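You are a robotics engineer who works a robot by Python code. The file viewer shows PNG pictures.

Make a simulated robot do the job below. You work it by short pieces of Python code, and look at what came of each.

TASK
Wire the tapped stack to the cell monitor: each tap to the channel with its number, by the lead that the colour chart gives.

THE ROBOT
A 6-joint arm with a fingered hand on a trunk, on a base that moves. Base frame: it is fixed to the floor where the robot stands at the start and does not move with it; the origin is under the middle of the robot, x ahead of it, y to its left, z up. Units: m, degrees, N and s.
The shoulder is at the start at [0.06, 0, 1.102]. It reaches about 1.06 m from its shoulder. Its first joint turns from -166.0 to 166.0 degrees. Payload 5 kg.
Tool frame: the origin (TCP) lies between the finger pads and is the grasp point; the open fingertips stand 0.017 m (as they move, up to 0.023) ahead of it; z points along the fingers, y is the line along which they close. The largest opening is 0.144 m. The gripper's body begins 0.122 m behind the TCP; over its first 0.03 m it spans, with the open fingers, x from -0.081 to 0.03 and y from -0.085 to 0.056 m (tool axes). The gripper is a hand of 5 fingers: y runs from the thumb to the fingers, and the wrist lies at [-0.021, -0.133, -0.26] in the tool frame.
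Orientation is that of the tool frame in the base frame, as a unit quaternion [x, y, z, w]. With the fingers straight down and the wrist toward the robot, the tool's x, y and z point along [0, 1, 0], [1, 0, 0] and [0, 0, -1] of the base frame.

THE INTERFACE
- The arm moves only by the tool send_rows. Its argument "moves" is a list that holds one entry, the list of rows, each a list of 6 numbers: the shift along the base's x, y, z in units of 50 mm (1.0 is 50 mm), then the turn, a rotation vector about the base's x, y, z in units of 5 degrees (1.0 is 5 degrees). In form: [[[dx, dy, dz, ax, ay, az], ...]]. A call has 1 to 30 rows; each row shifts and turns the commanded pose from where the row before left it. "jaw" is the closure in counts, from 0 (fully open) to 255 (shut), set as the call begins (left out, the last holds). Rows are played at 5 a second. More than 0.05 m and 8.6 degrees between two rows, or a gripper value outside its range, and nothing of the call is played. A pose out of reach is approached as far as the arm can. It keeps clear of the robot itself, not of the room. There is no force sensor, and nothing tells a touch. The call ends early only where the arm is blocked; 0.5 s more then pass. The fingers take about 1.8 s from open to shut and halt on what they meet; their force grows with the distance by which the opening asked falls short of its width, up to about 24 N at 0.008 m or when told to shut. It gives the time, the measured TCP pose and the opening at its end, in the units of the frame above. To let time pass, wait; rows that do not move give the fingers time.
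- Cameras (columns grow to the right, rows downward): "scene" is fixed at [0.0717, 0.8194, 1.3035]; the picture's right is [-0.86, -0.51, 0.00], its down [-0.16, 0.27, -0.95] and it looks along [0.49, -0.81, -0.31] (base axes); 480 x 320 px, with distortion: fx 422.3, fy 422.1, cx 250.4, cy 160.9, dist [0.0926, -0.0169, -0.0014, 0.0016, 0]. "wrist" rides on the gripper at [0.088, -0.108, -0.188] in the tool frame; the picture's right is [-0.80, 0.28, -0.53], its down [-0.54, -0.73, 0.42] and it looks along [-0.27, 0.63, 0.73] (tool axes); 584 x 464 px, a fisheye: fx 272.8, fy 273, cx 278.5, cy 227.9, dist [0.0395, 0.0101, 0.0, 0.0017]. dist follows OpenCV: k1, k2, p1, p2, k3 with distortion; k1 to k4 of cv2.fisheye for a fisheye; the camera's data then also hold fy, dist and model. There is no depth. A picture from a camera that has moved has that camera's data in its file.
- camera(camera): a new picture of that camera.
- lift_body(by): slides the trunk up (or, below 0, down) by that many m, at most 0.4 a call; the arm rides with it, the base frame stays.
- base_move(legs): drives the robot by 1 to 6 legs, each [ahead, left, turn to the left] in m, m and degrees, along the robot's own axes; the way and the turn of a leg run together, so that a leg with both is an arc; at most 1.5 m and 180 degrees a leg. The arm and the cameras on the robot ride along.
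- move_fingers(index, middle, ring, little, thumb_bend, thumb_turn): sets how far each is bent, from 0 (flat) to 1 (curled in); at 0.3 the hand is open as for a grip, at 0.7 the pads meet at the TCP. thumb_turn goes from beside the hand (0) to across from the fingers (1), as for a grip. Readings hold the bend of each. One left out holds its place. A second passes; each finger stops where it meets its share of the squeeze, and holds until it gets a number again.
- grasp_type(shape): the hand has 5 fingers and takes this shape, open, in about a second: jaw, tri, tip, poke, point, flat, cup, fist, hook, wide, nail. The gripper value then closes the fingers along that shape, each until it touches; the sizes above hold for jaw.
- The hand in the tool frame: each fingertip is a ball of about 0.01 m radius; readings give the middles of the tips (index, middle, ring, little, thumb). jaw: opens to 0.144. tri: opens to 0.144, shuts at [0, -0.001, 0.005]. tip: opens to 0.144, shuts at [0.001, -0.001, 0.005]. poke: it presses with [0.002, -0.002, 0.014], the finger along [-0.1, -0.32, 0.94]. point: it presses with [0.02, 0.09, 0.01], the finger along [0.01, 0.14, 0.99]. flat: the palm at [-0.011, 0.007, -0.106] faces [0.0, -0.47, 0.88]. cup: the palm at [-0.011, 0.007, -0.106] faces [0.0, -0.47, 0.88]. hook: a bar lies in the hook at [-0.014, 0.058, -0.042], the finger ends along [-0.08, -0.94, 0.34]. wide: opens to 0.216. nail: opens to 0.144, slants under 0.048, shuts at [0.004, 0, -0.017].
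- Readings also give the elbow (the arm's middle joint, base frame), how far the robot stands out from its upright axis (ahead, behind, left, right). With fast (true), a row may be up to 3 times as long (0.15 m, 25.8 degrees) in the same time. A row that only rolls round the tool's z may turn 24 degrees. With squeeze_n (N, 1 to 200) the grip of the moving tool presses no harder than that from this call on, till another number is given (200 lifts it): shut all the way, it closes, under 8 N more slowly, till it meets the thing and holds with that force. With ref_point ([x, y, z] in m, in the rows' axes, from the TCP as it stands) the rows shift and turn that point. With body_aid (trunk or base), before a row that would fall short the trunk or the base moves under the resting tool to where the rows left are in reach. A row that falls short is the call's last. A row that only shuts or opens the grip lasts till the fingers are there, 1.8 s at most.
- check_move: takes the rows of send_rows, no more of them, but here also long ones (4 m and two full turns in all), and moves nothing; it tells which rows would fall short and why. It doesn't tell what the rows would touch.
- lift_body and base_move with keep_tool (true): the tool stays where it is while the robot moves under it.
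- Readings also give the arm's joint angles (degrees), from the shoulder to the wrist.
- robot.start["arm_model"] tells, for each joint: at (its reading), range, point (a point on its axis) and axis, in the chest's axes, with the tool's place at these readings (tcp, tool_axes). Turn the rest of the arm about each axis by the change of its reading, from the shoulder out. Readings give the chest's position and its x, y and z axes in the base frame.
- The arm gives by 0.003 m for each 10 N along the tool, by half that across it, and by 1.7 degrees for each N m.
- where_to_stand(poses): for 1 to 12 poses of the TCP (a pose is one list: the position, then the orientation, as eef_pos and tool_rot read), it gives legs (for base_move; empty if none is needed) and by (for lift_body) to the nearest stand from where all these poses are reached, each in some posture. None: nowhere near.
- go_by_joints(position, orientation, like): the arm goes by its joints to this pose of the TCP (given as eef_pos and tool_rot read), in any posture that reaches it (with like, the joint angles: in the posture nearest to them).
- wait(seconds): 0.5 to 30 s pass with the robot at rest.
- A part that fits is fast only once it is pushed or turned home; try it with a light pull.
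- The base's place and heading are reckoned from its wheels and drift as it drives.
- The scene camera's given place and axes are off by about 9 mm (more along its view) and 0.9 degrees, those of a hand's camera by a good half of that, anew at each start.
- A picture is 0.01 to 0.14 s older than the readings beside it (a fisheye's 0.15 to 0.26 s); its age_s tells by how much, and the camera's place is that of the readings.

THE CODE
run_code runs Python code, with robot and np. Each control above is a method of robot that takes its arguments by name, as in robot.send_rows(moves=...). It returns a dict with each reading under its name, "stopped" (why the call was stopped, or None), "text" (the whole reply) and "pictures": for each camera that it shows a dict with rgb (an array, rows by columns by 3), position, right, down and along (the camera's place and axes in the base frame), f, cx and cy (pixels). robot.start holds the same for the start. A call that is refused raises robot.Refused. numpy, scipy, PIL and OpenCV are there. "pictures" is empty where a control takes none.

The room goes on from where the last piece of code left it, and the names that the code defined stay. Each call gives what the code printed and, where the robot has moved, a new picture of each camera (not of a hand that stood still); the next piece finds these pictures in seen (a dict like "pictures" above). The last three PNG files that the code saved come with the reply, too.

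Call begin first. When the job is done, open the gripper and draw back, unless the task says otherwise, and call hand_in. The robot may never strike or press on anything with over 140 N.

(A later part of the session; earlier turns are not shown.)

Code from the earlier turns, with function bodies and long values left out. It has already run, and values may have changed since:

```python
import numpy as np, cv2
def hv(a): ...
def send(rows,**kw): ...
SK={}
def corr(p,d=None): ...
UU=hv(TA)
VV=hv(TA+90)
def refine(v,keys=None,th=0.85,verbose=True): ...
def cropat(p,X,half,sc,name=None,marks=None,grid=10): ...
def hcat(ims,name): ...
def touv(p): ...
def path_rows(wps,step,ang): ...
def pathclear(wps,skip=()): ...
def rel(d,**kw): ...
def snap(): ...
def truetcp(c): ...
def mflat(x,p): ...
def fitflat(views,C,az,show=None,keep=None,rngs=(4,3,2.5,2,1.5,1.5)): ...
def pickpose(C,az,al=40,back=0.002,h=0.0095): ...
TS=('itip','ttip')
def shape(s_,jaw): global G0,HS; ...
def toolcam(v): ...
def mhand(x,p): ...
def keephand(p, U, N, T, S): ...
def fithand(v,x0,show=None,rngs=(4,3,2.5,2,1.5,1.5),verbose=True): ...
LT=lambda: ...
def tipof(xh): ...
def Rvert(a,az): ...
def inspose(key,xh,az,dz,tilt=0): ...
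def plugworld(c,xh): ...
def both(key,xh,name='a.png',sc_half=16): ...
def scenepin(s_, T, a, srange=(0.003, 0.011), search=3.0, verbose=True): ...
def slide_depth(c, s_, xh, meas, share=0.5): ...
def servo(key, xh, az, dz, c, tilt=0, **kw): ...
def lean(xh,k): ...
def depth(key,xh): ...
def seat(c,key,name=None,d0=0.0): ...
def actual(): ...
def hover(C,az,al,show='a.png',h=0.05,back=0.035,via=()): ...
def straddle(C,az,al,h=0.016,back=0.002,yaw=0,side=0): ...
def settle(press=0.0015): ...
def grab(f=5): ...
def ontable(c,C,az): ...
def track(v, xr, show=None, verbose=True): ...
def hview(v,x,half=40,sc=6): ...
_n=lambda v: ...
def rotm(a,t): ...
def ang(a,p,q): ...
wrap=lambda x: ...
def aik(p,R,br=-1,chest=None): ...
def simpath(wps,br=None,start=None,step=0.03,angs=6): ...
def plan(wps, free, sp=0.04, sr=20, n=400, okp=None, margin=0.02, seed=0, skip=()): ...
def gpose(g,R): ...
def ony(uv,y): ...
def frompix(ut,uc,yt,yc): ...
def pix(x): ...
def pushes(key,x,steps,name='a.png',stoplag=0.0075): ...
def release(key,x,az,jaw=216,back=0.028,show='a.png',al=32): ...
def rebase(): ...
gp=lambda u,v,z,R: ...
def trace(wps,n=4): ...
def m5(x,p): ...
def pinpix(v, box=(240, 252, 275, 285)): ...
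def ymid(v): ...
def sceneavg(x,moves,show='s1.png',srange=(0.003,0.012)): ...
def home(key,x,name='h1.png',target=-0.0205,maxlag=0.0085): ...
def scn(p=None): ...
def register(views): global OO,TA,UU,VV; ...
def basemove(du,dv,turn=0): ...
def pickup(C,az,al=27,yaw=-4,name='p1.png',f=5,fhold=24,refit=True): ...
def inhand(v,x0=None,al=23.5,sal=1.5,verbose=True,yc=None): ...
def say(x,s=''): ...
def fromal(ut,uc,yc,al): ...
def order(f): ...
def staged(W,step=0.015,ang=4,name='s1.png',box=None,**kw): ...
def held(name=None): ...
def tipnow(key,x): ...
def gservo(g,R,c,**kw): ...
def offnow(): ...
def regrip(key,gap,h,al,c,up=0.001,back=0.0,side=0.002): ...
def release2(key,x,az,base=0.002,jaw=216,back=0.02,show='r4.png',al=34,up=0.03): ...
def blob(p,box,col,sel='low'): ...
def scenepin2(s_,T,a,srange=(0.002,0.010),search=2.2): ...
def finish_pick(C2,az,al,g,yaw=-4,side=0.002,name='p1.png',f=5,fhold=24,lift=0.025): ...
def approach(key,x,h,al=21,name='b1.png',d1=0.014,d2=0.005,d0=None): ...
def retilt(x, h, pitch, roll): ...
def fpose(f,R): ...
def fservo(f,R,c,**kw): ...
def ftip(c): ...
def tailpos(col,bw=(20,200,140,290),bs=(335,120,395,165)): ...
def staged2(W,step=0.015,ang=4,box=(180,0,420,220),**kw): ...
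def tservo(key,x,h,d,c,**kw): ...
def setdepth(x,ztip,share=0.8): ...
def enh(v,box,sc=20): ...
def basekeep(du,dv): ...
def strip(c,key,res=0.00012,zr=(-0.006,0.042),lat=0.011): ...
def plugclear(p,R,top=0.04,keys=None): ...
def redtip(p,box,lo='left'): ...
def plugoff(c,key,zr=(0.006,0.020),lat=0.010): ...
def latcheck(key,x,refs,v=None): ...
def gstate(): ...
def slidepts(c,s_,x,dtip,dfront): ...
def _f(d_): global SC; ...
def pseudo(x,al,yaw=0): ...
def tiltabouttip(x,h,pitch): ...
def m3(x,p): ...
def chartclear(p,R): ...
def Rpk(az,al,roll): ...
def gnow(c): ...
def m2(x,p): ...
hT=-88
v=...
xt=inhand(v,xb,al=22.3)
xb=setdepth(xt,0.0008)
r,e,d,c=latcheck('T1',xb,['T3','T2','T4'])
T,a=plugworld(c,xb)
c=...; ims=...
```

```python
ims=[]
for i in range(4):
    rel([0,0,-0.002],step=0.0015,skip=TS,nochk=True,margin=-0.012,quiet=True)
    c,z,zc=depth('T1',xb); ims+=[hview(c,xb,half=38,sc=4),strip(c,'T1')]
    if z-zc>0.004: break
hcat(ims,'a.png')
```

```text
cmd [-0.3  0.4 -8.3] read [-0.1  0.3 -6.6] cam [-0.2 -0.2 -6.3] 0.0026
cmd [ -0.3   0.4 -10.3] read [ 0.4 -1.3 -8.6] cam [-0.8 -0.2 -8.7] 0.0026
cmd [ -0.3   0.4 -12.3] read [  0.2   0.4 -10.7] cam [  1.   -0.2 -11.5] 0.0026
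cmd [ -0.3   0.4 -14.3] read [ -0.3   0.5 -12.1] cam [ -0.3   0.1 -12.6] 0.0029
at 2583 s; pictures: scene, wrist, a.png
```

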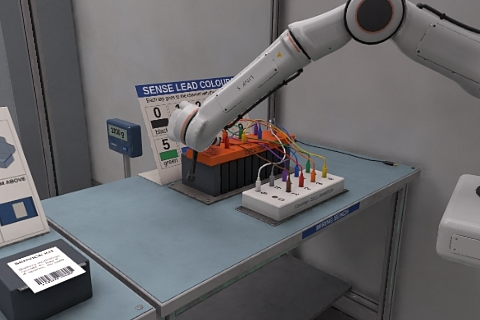

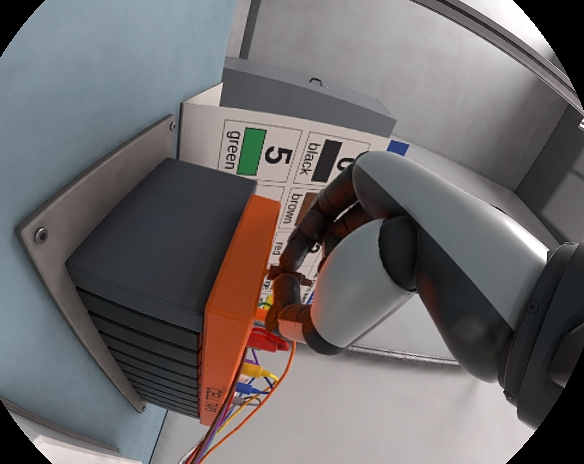

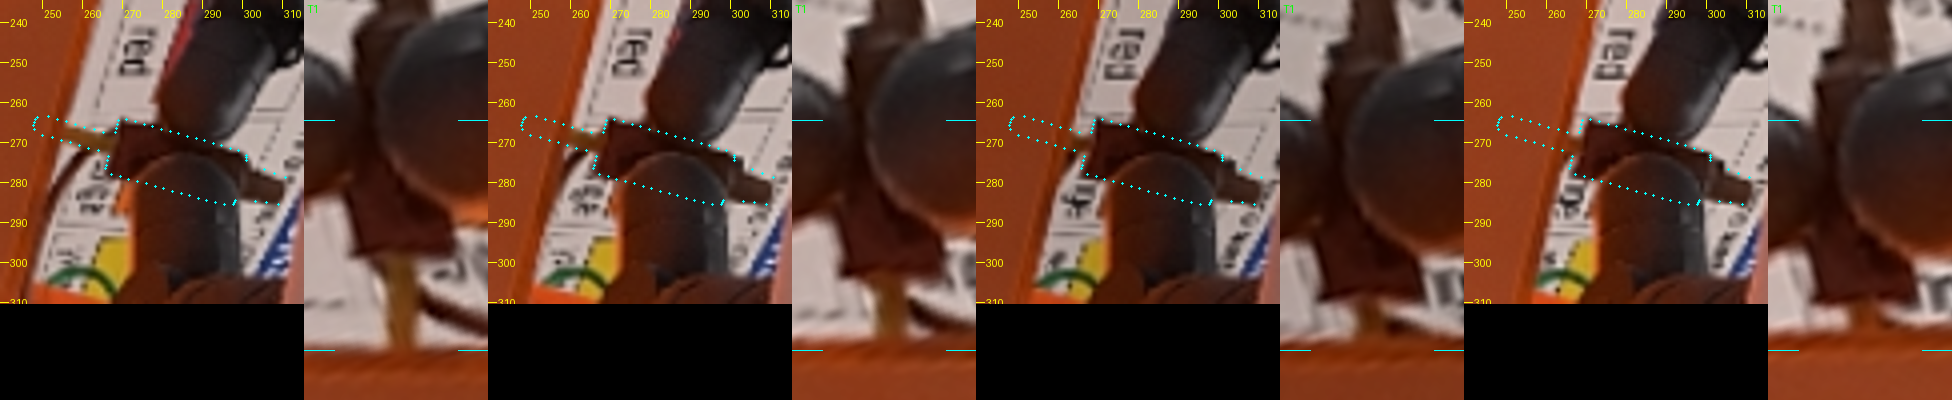

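```python
ims=[]
for i in range(4):
    rel([0,0,-0.002],step=0.0015,skip=TS,nochk=True,margin=-0.015,quiet=True)
    c,z,zc=depth('T1',xb); ims+=[hview(c,xb,half=38,sc=4),strip(c,'T1')]
    if z-zc>0.005: break
hcat(ims,'a.png')
```

```text
cmd [ -0.3   0.4 -16.3] read [  0.2   0.5 -14. ] cam [ -0.   -0.  -13.6] 0.003
cmd [ -0.3   0.4 -18.3] read [ -0.1   0.5 -14.6] cam [ -0.3  -0.6 -14.2] 0.0033
cmd [ -0.3   0.4 -20.3] read [ -0.1   1.1 -15.3] cam [ -0.2   0.3 -15.6] 0.0035
cmd [ -0.3   0.4 -22.3] read [ -0.5   0.9 -18.1] cam [  0.4  -0.  -16.2] 0.0036
at 2588 s; pictures: scene, wrist, a.png
```

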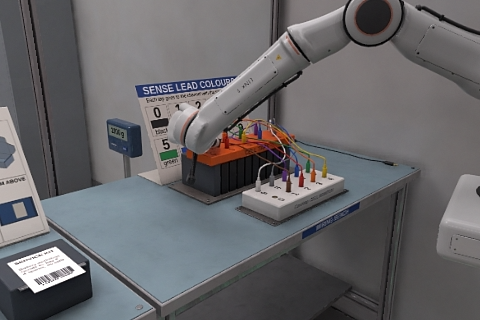

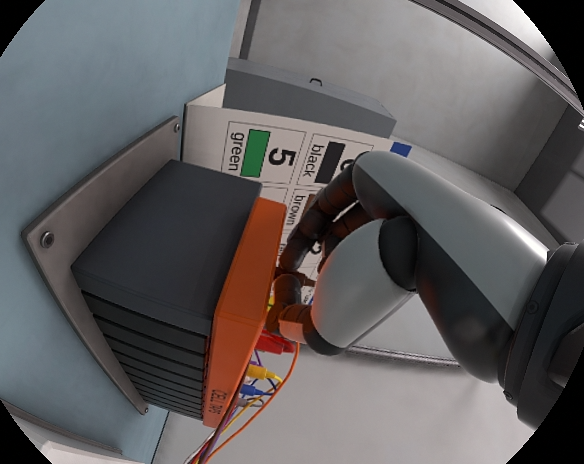

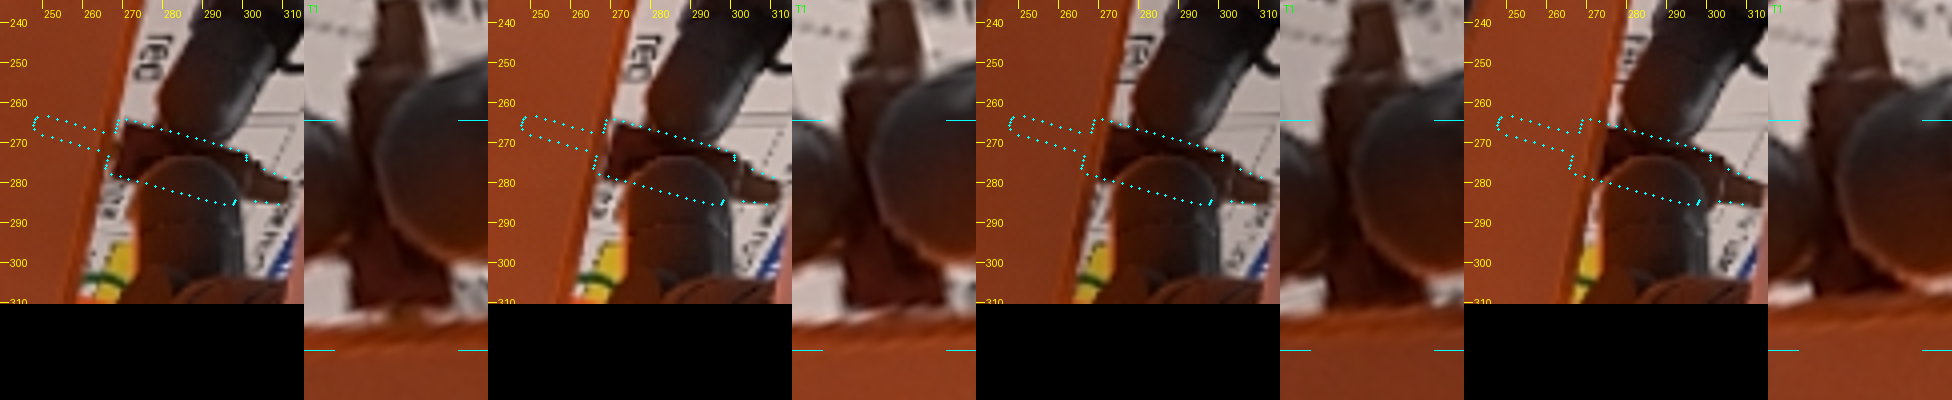

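```python
rel([0,0,0.0055],step=0.003,skip=TS,nochk=True,margin=-0.02,quiet=True)
send([[0]*6]*2,jaw=216)
rel([0,0,0.007],step=0.003,skip=TS,nochk=True,margin=-0.02,quiet=True)
c=refine(snap(),verbose=False); im0=strip(c,'T1')
xb,o0,o1,ims=regrip('T1',0.005,hT,22,corr(snap()),up=0.002,back=-0.001,side=0.001)
hcat([im0]+ims,'a.png')
```

```text
no sockets
plug C [  5.4  -2.5 -16.7] alpha 22.1 yaw -0.1 tip [34.1 -2.5 -5. ] r -17.7 px [[250.9, 258.0], [286.1, 270.9]] 
closed 0.0074 [0.0049, 0.0122, -0.0167] [0.0044, -0.016, -0.0186]
offset free [ 0.1 -0.2 -0.9] gripped [ 0.2 -1.1 -0.3] 0.0062
at 2600 s; pictures: scene, wrist, a.png
```

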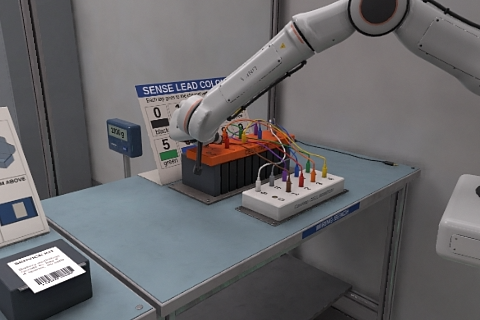

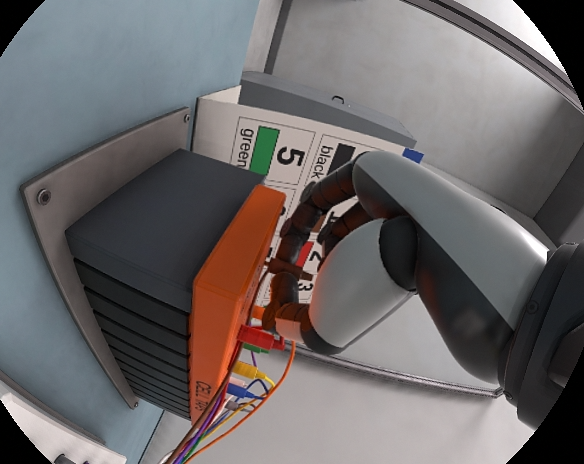

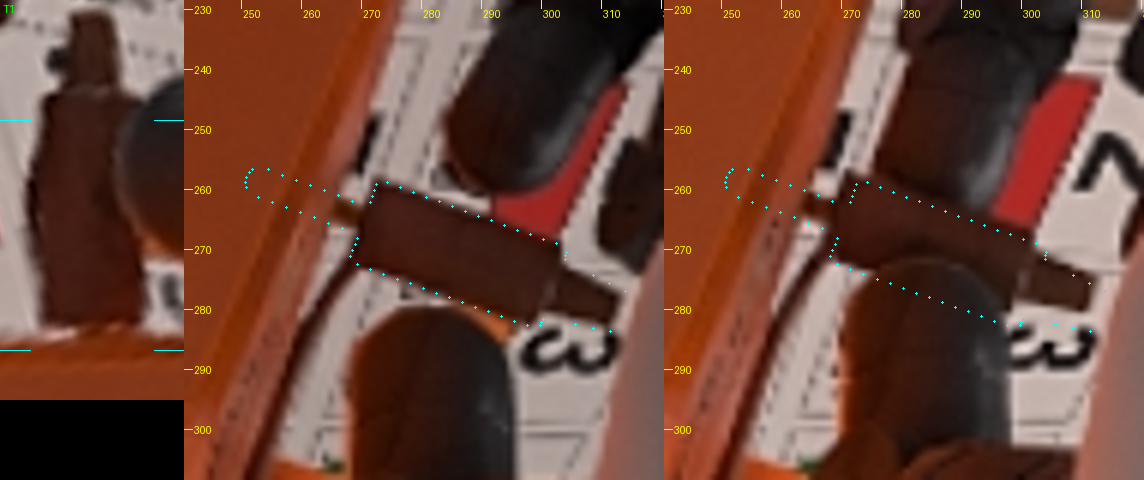

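```python
ims=[]
for dd in (0.003,0.003,0.002,0.002):
    rel([0,0,-dd],step=0.0015,skip=TS,nochk=True,margin=-0.015,quiet=True)
    c,z,zc=depth('T1',xb); ims+=[hview(c,xb,half=38,sc=4),strip(c,'T1')]
    if z-zc>0.007: break
hcat(ims,'a.png')
```

```text
cmd [ -0.2   0.3 -14.3] read [  1.4  -0.3 -12.5] cam [  1.9  -0.2 -10.9] 0.0062
cmd [ -0.2   0.3 -17.3] read [  1.2  -0.8 -13.4] cam [  1.   -2.4 -11.2] 0.0062
cmd [ -0.2   0.3 -19.3] read [  2.   -0.1 -12.9] cam [  3.1  -0.3 -15.1] 0.0062
cmd [ -0.2   0.3 -21.3] read [ -0.3  -1.1 -15.7] cam [  1.2  -1.5 -15.4] 0.0064
at 2605 s; pictures: scene, wrist, a.png
```

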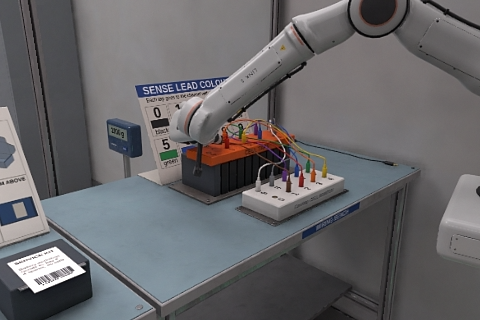

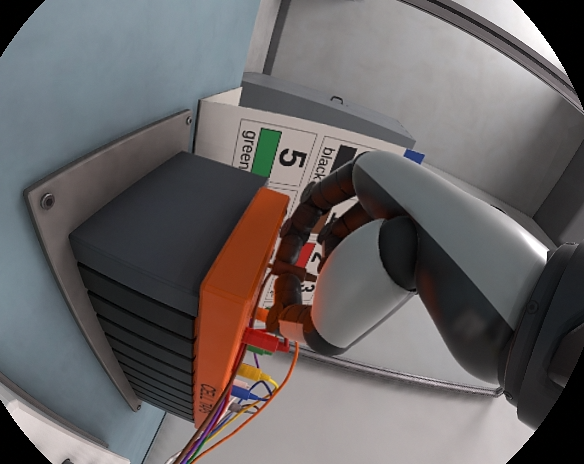

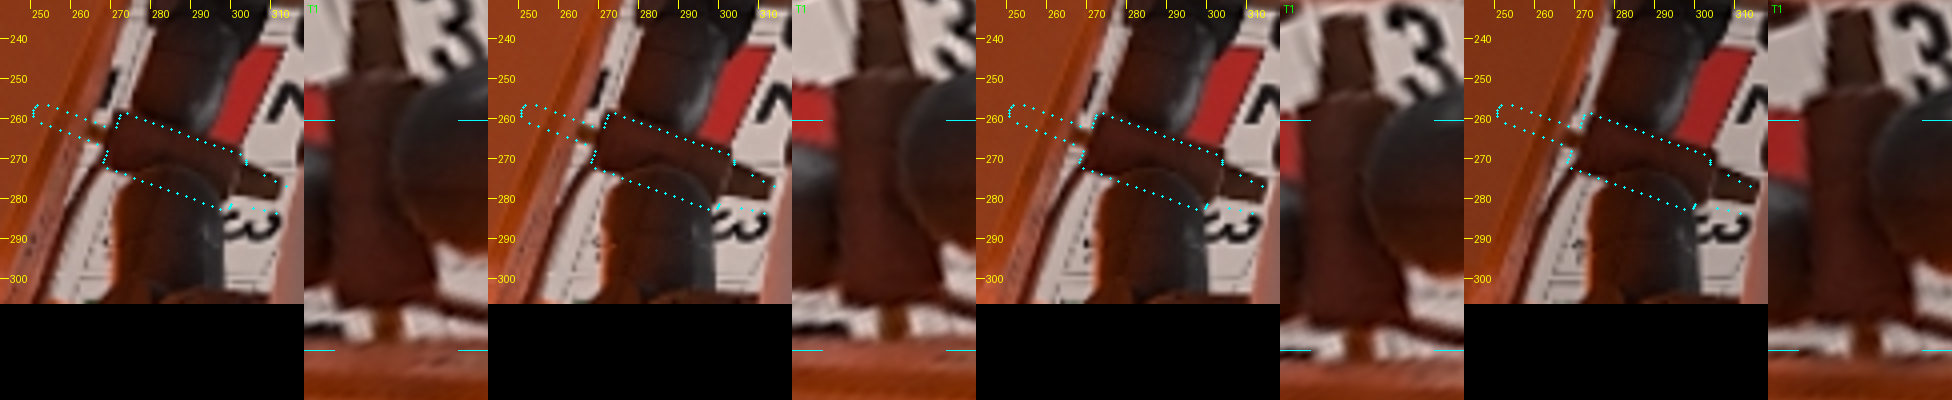

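```python
ims=[]
rel([0,0,-0.002],step=0.0015,skip=TS,nochk=True,margin=-0.015,quiet=True)
c,z,zc=depth('T1',xb); ims+=[hview(c,xb,half=38,sc=4),strip(c,'T1')]
for pt,rl in ((2.5,0),(-5,0),(2.5,0)):
    xb=retilt(xb,hT,pt,rl)
    c,z,zc=depth('T1',xb); ims+=[hview(c,xb,half=38,sc=4),strip(c,'T1')]
hcat(ims,'a.png')
```

```text
cmd [ -0.2   0.3 -23.3] read [  1.5  -0.2 -15.8] cam [  1.7  -0.8 -17.2] 0.0066
plug C [  5.4  -2.5 -16.7] alpha 24.6 yaw -0.1 tip [33.5 -2.5 -3.8] r -16.3 px [[250.8, 258.8], [286.1, 270.9]] 
cmd [ -0.2   0.3 -23.3] read [  1.8   0.6 -16.4] cam [  3.1  -0.2 -16.3] 0.0066
plug C [  5.4  -2.5 -16.7] alpha 19.6 yaw -0.1 tip [34.6 -2.5 -6.3] r -19.0 px [[251.1, 257.2], [286.1, 270.9]] 
cmd [ -0.2   0.3 -23.3] read [  0.5   1.  -16.1] cam [  1.1  -1.3 -16.4] 0.0066
plug C [  5.4  -2.5 -16.7] alpha 22.1 yaw -0.1 tip [34.1 -2.5 -5. ] r -17.7 px [[250.9, 258.0], [286.1, 270.9]] 
cmd [ -0.2   0.3 -23.3] read [  0.6   0.4 -18. ] cam [  1.8  -0.2 -17.5] 0.0067
at 2610 s; pictures: scene, wrist, a.png
```

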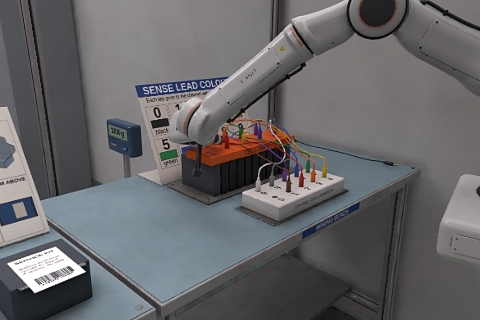

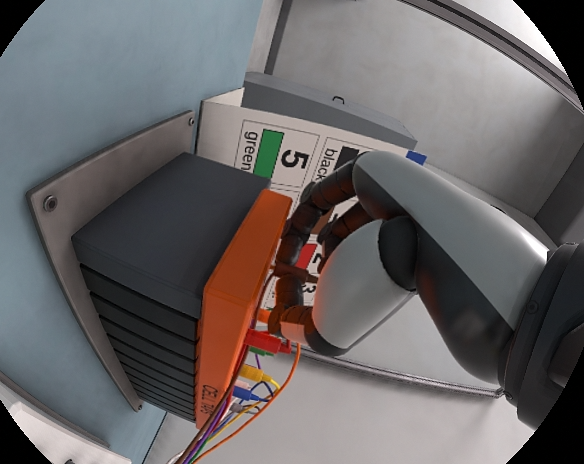

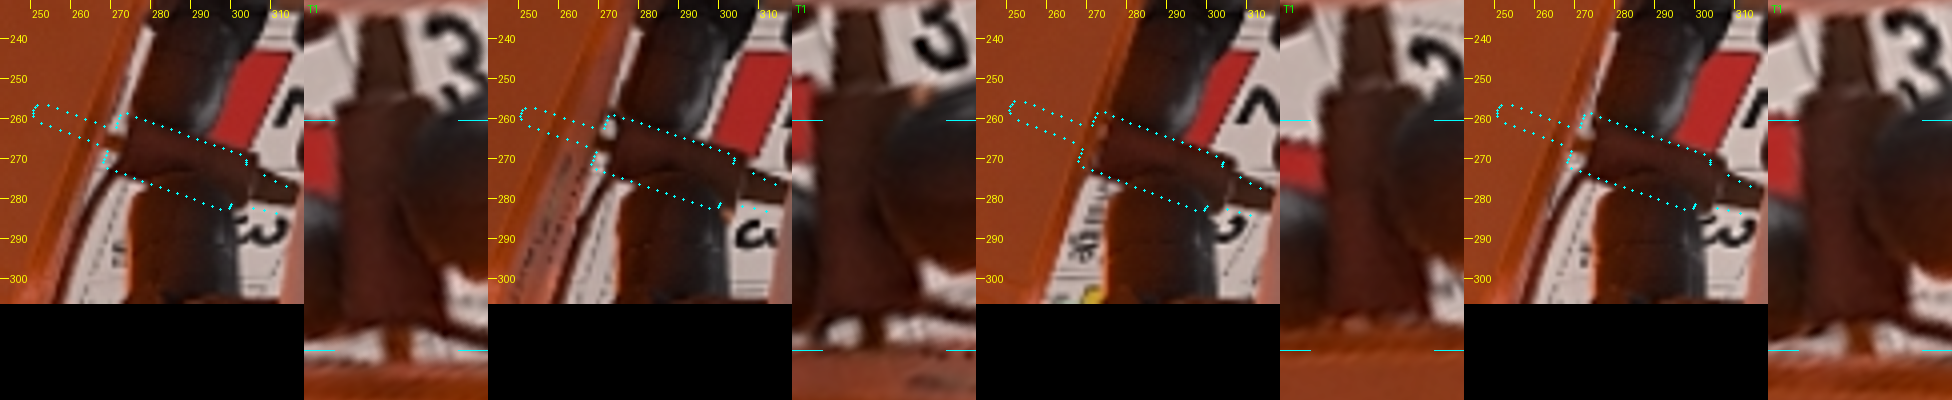

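```python
ims=[]
for dv in (e*0.0015, np.array([0,0,-0.002]), e*0.001, np.array([0,0,-0.0015])):
    rel(dv,step=0.0015,skip=TS,nochk=True,margin=-0.02,quiet=True)
    c,z,zc=depth('T1',xb); ims+=[hview(c,xb,half=38,sc=4),strip(c,'T1')]
print(e@UU,e@VV)
hcat(ims,'a.png')
```

```text
cmd [ -1.3  -0.7 -23.3] read [  0.3   0.2 -17.9] cam [  1.6  -0.4 -17.4] 0.0067
cmd [ -1.3  -0.7 -25.3] read [  0.6  -0.1 -18.3] cam [  2.5   0.3 -17.8] 0.0072
cmd [ -2.1  -1.4 -25.3] read [  0.6  -0.1 -18.4] cam [  2.5   0.3 -17.9] 0.0072
cmd [ -2.1  -1.4 -26.8] read [  0.5  -0.3 -18.8] cam [  1.8  -0.6 -18.5] 0.0072
-0.7505033189525652 -0.6608666796269762
at 2615 s; pictures: scene, wrist, a.png
```

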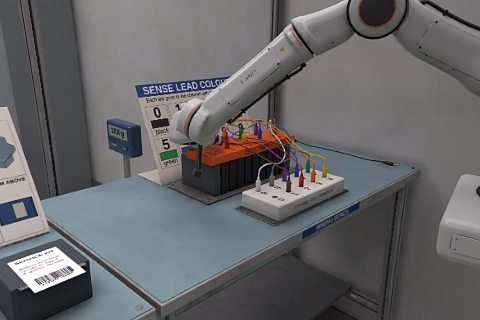

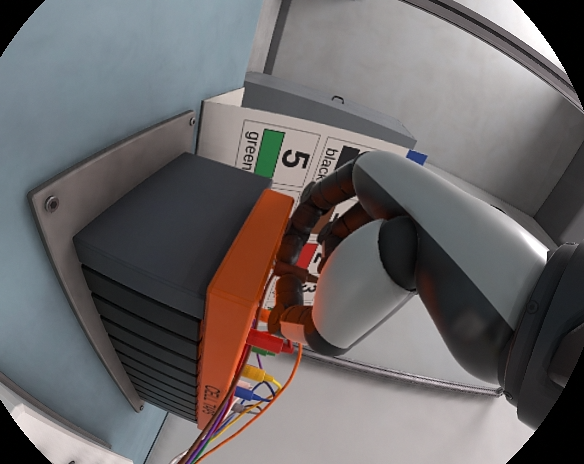

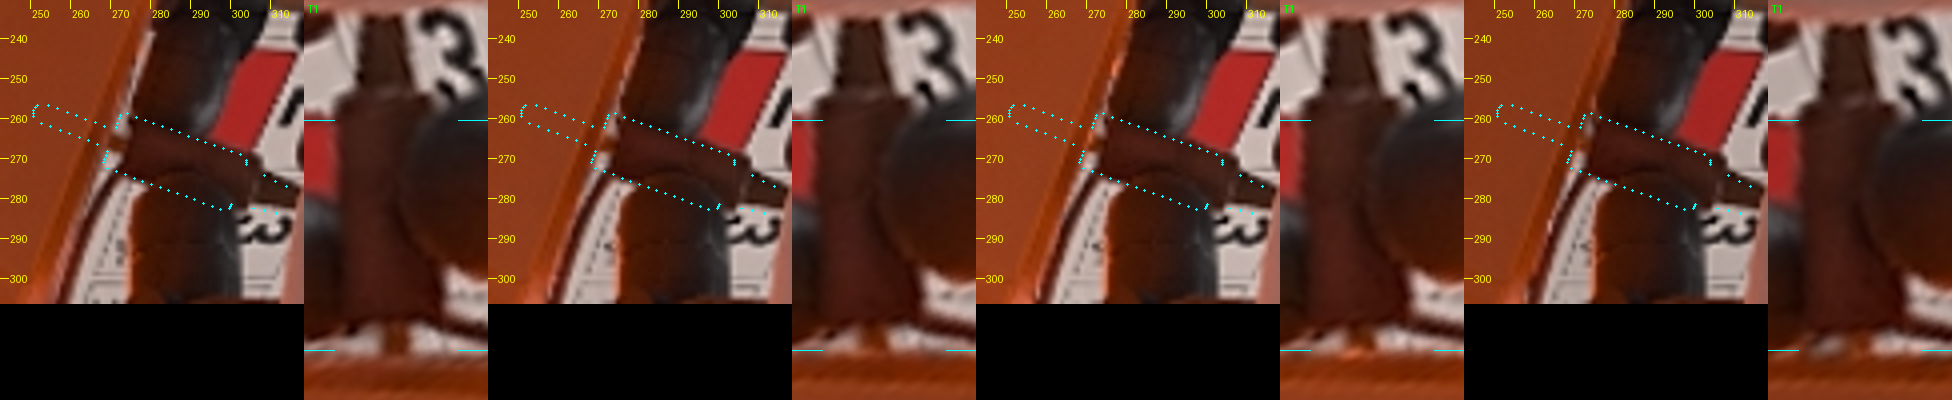

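```python
ims=[]
for pt,rl in ((2.5,0),(0,2),(-2.5,0),(0,-2)):
    xb=retilt(xb,hT,pt,rl)
    c,z,zc=depth('T1',xb); ims+=[hview(c,xb,half=38,sc=4),strip(c,'T1')]
hcat(ims,'a.png')
```

```text
plug C [  5.4  -2.5 -16.7] alpha 24.6 yaw -0.1 tip [33.5 -2.5 -3.8] r -16.3 px [[250.8, 258.8], [286.1, 270.9]] 
cmd [ -2.1  -1.4 -26.8] read [  1.1  -0.  -18.5] cam [  0.4  -2.  -19.2] 0.007
plug C [  5.4  -2.5 -16.7] alpha 24.6 yaw 1.9 tip [33.5 -1.4 -3.8] r -16.3 px [[251.2, 257.8], [286.1, 270.9]] 
cmd [ -2.1  -1.4 -26.8] read [  1.3   0.2 -18.1] cam [  2.4  -0.2 -18.9] 0.0069
plug C [  5.4  -2.5 -16.7] alpha 22.1 yaw 1.9 tip [34.1 -1.4 -5. ] r -17.7 px [[251.4, 257.0], [286.1, 270.9]] 
cmd [ -2.1  -1.4 -26.8] read [  1.2   1.4 -19. ] cam [  2.2  -1.2 -18. ] 0.0069
plug C [  5.4  -2.5 -16.7] alpha 22.1 yaw -0.1 tip [34.1 -2.5 -5. ] r -17.7 px [[250.9, 258.0], [286.1, 270.9]] 
cmd [ -2.1  -1.4 -26.8] read [  0.9   1.2 -19.6] cam [  1.9  -1.2 -19.5] 0.0068
at 2620 s; pictures: scene, wrist, a.png
```

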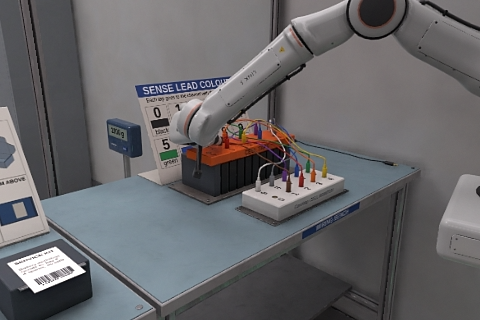

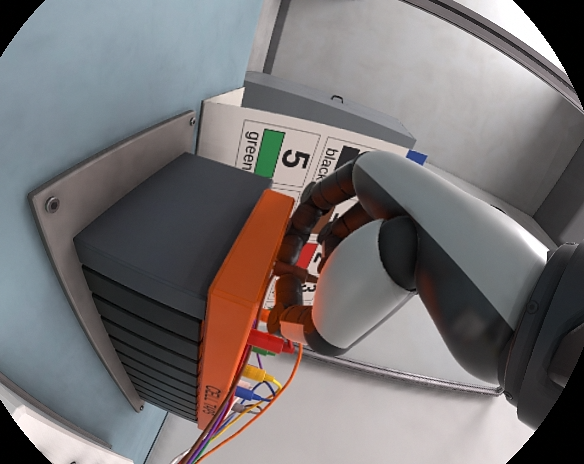

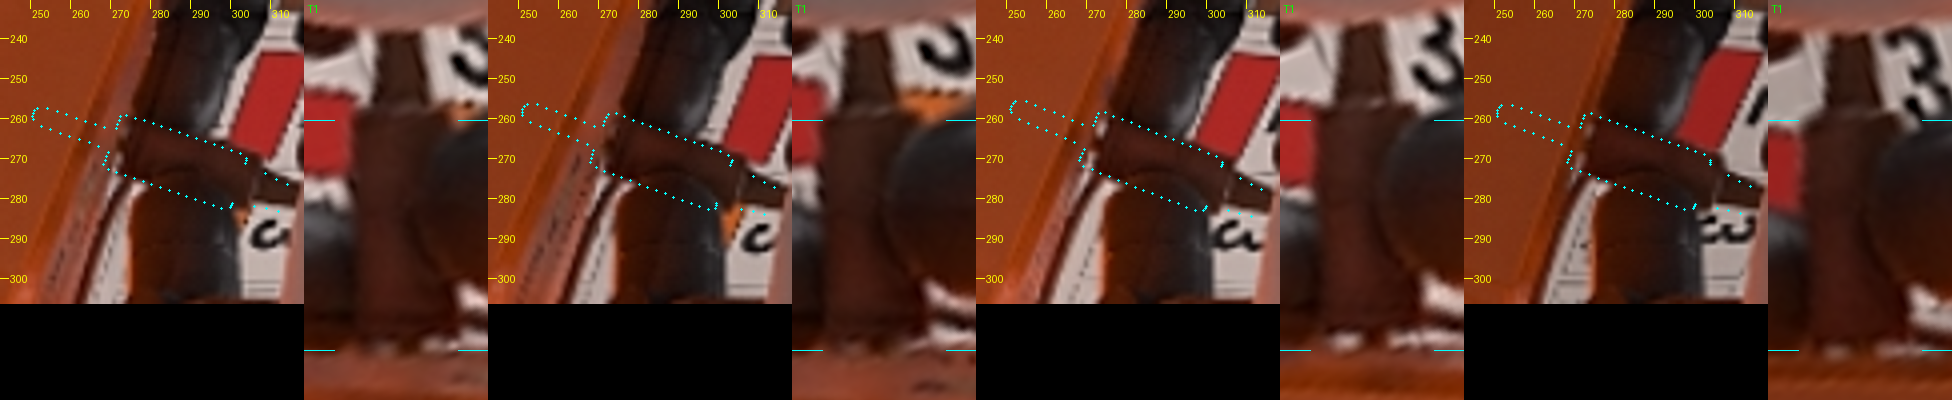

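```python
ims=[]
rel([0,0,-0.0015],step=0.0015,skip=TS,nochk=True,margin=-0.02,quiet=True)
c,z,zc=depth('T1',xb); ims+=[hview(c,xb,half=38,sc=4),strip(c,'T1')]
for pt,rl in ((2.5,0),(-2.5,0),(2.5,0)):
    xb=retilt(xb,hT,pt,rl)
    c,z,zc=depth('T1',xb); ims+=[hview(c,xb,half=38,sc=4),strip(c,'T1')]
hcat(ims,'a.png')
```

```text
cmd [ -2.1  -1.4 -28.3] read [  1.    1.3 -19.7] cam [  2.1  -1.1 -19.6] 0.0069
plug C [  5.4  -2.5 -16.7] alpha 24.6 yaw -0.1 tip [33.5 -2.5 -3.8] r -16.3 px [[250.8, 258.8], [286.1, 270.9]] 
cmd [ -2.1  -1.4 -28.3] read [  2.3  -0.5 -18.8] cam [  0.4  -0.9 -19. ] 0.0068
plug C [  5.4  -2.5 -16.7] alpha 22.1 yaw -0.1 tip [34.1 -2.5 -5. ] r -17.7 px [[250.9, 258.0], [286.1, 270.9]] 
cmd [ -2.1  -1.4 -28.3] read [  2.2  -0.  -19. ] cam [  1.4   0.3 -19.1] 0.0069
plug C [  5.4  -2.5 -16.7] alpha 24.6 yaw -0.1 tip [33.5 -2.5 -3.8] r -16.3 px [[250.8, 258.8], [286.1, 270.9]] 
cmd [ -2.1  -1.4 -28.3] read [  2.4  -0.5 -19. ] cam [  1.8  -0.8 -19. ] 0.0069
at 2625 s; pictures: scene, wrist, a.png
```

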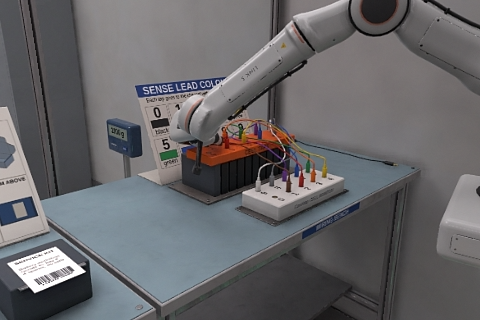

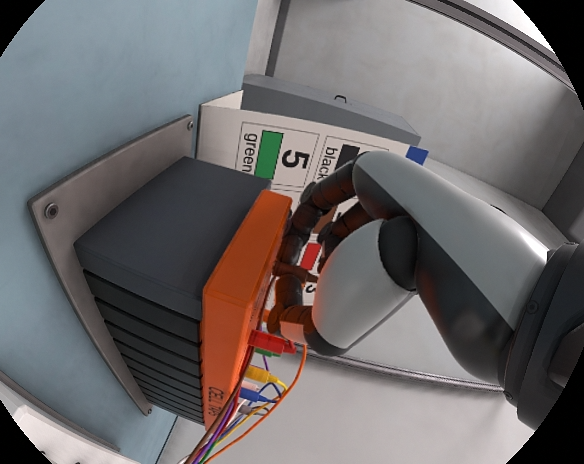

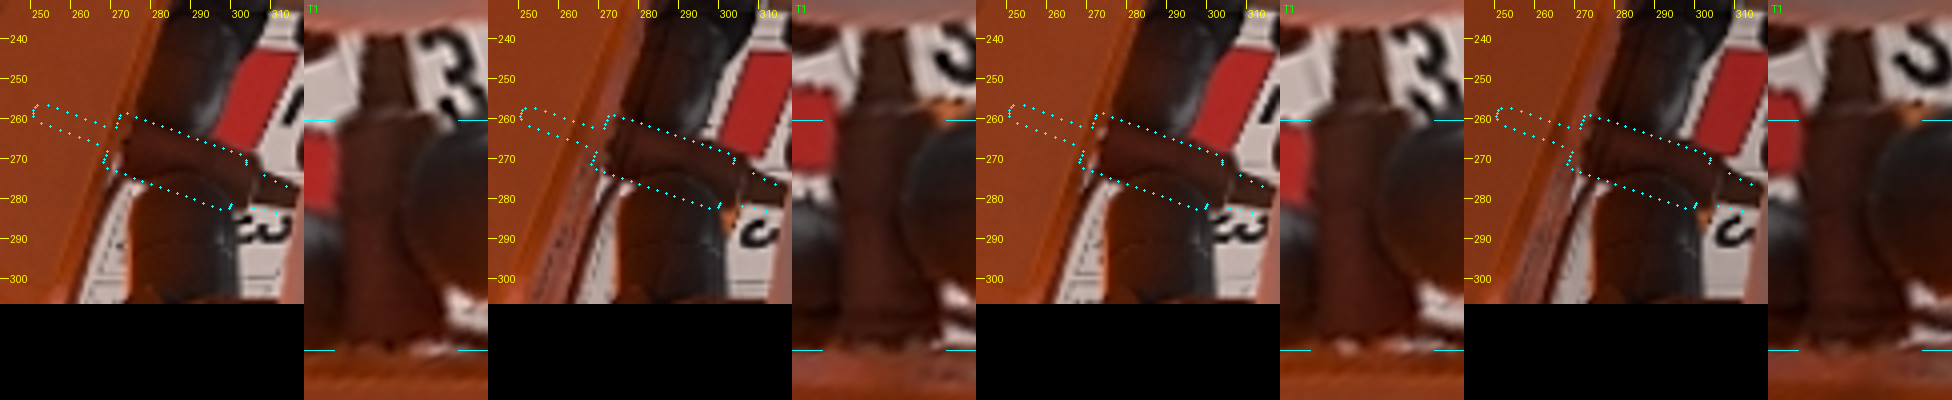

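```python
rel(-e*0.0025*0+[0,0,0.005],step=0.003,skip=TS,nochk=True,margin=-0.025,quiet=True)
rel(-e*0.002+[0,0,0.002],step=0.003,skip=TS,nochk=True,margin=-0.025,quiet=True)
send([[0]*6]*2,jaw=216)
rel([0,0,0.008],step=0.004,skip=TS,nochk=True,margin=-0.02,quiet=True)
c=refine(snap(),verbose=False); ims=[strip(c,'T1'),strip(c,'T2'),strip(c,'T3')]
rel(-hv(hT)*0.02+[0,0,0.01],step=0.008,skip=TS,margin=-0.01,quiet=True)
c=refine(snap(),verbose=False); ims+=[strip(c,'T1'),strip(c,'T2'),strip(c,'T3'),cropat(c,SK['T1']+[0,0,0.015],33,6)]
hcat(ims,'a.png')
```

```text
at 2631 s; pictures: scene, wrist, a.png
```

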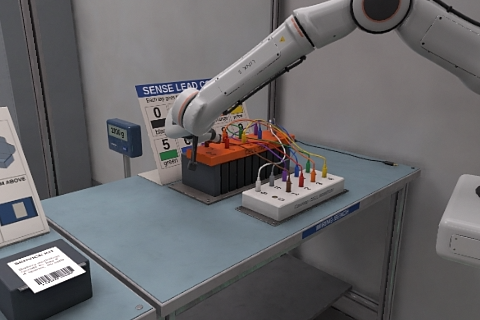

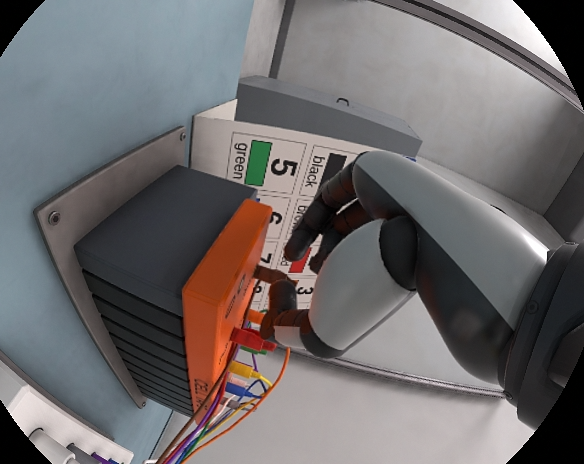

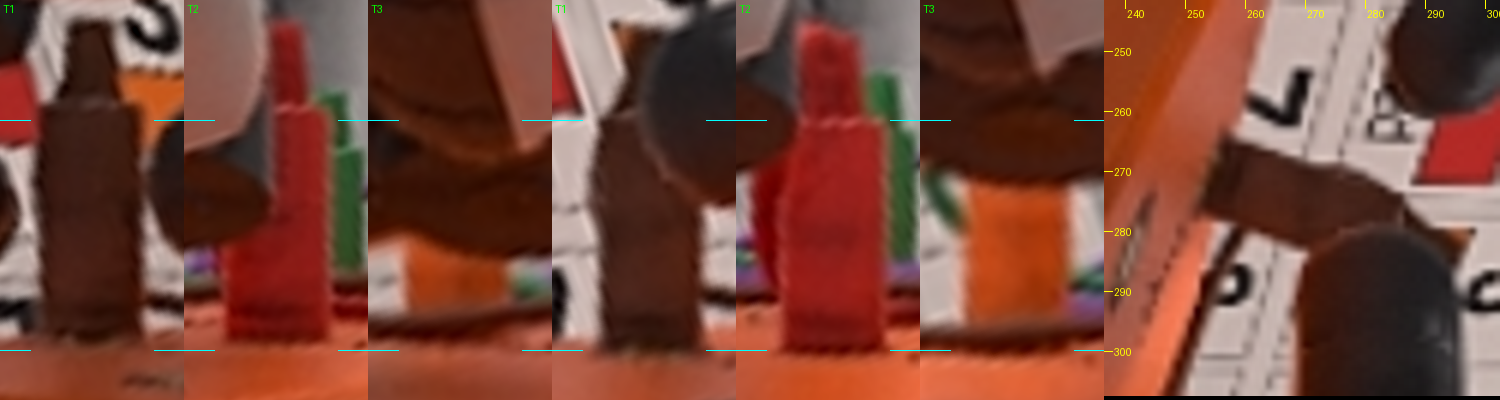

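```python
xb,o0,o1,ims0=regrip('T1',0.0005,hT,24,corr(snap()),up=0.005,back=-0.001,side=0.0)
ims=[]
for dd in (0.003,0.003,0.002):
    rel([0,0,-dd],step=0.0015,skip=TS,nochk=True,margin=-0.015,quiet=True)
    c,z,zc=depth('T1',xb); ims+=[hview(c,xb,half=38,sc=4),strip(c,'T1')]
xb=retilt(xb,hT,2.5,0); c,z,zc=depth('T1',xb)
xb=retilt(xb,hT,-2.5,0); c,z,zc=depth('T1',xb); ims+=[hview(c,xb,half=38,sc=4),strip(c,'T1')]
hcat(ims0,'b.png'); hcat(ims,'a.png')
```

```text
no sockets
plug C [  9.4  -2.  -14.5] alpha 23.7 yaw 0.4 tip [37.7 -1.8 -2.1] r -16.3 px [[246.0, 256.2], [281.0, 268.9]] 
closed 0.0078 [0.0045, 0.0129, -0.0156] [0.0037, -0.0165, -0.018]
offset free [ 0.9 -1.  -0.8] gripped [ 0.3 -0.5 -3.4] 0.0054
cmd [ -0.8   1.2 -18.6] read [ -0.2   1.  -19.4] cam [ -0.7   0.4 -19.7] 0.0056
cmd [ -0.8   1.2 -21.6] read [ -0.1   0.5 -19.3] cam [  1.   -0.6 -19.9] 0.0058
cmd [ -0.8   1.2 -23.6] read [  0.2   0.9 -19.6] cam [  1.2  -0.3 -20.3] 0.0058
plug C [  9.4  -2.  -14.5] alpha 26.2 yaw 0.4 tip [37.1 -1.8 -0.8] r -15.0 px [[246.0, 257.1], [281.0, 268.9]] 
cmd [ -0.8   1.2 -23.6] read [ -0.2   0.8 -19.9] cam [ -0.3   0.7 -19.3] 0.0058
plug C [  9.4  -2.  -14.5] alpha 23.7 yaw 0.4 tip [37.7 -1.8 -2.1] r -16.3 px [[246.0, 256.2], [281.0, 268.9]] 
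cmd [ -0.8   1.2 -23.6] read [  0.2   0.7 -20.8] cam [  0.8   0.8 -20.4] 0.0058
at 2645 s; pictures: scene, wrist, b.png, a.png
```

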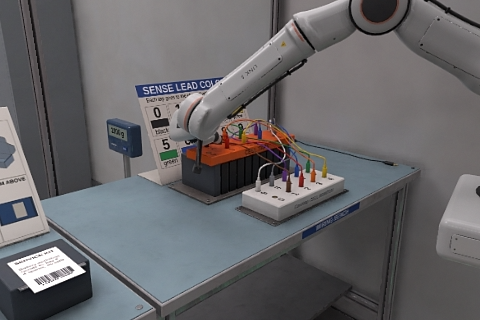

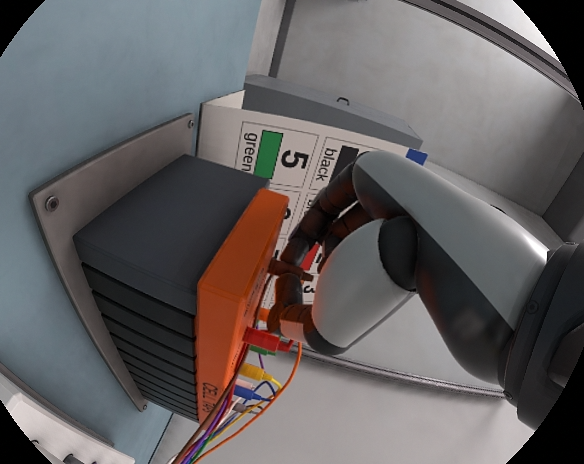

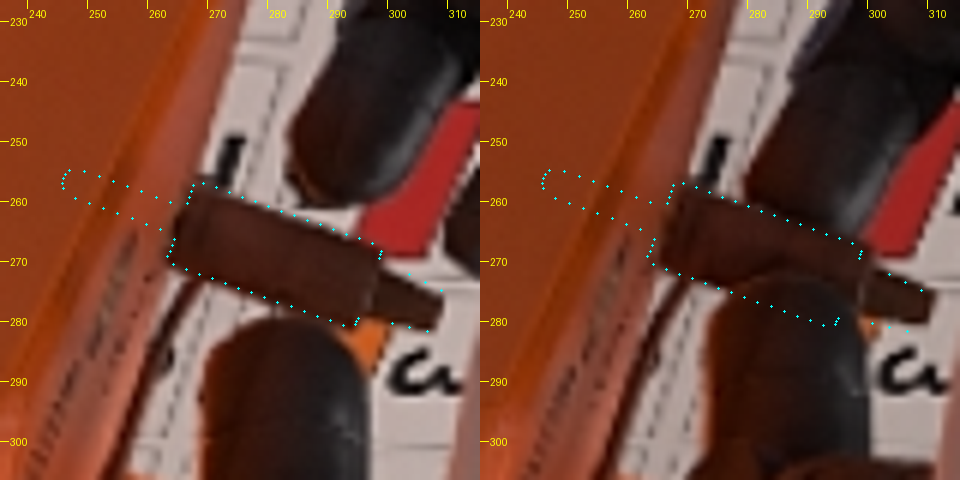

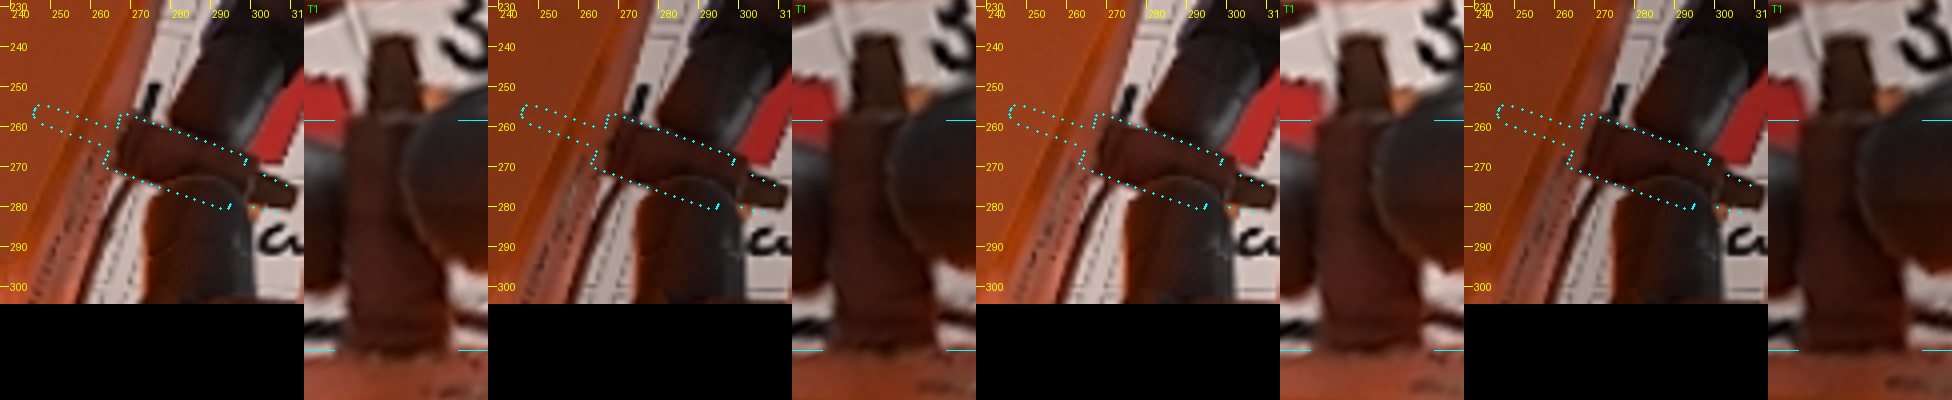

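```python
ims=[]
for dd in (0.0025,0.0025):
    rel([0,0,-dd],step=0.0015,skip=TS,nochk=True,margin=-0.02,quiet=True)
    c,z,zc=depth('T1',xb); ims+=[hview(c,xb,half=38,sc=4),strip(c,'T1')]
xb=retilt(xb,hT,2.5,0); c,z,zc=depth('T1',xb); ims+=[hview(c,xb,half=38,sc=4),strip(c,'T1')]
xb=retilt(xb,hT,-2.5,0); c,z,zc=depth('T1',xb); ims+=[hview(c,xb,half=38,sc=4),strip(c,'T1')]
hcat(ims,'a.png')
rel([0,0,z-zc-0.002],step=0.003,skip=TS,nochk=True,margin=-0.025,quiet=True)
send([[0]*6]*2,jaw=216)
rel([0,0,0.005],step=0.004,skip=TS,nochk=True,margin=-0.02,quiet=True)
c=refine(snap(),verbose=False); ims=[strip(c,'T1'),strip(c,'T2'),cropat(c,SK['T1']+[0,0,0.012],25,8)]
rel(-hv(hT)*0.025+[0,0,0.006],step=0.008,skip=TS,margin=-0.01,quiet=True)
c=refine(snap(),verbose=False); ims+=[strip(c,'T1'),strip(c,'T2'),cropat(c,SK['T1']+[0,0,0.012],25,8)]
hcat(ims,'b.png')
```

```text
cmd [ -0.8   1.2 -26.1] read [  0.5   1.5 -21.9] cam [  0.6   0.3 -20.7] 0.0058
cmd [ -0.8   1.2 -28.6] read [  0.5   1.7 -22.2] cam [  0.6   0.3 -21. ] 0.0059
plug C [  9.4  -2.  -14.5] alpha 26.2 yaw 0.4 tip [37.1 -1.8 -0.8] r -15.0 px [[246.0, 257.1], [281.0, 268.9]] 
cmd [ -0.8   1.2 -28.6] read [ -0.3   1.  -21.3] cam [  0.    0.8 -21.1] 0.0059
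plug C [  9.4  -2.  -14.5] alpha 23.7 yaw 0.4 tip [37.7 -1.8 -2.1] r -16.3 px [[246.0, 256.2], [281.0, 268.9]] 
cmd [ -0.8   1.2 -28.6] read [ -0.3   1.1 -21.7] cam [  0.9   0.3 -20.3] 0.0059
at 2656 s; pictures: scene, wrist, a.png, b.png
```

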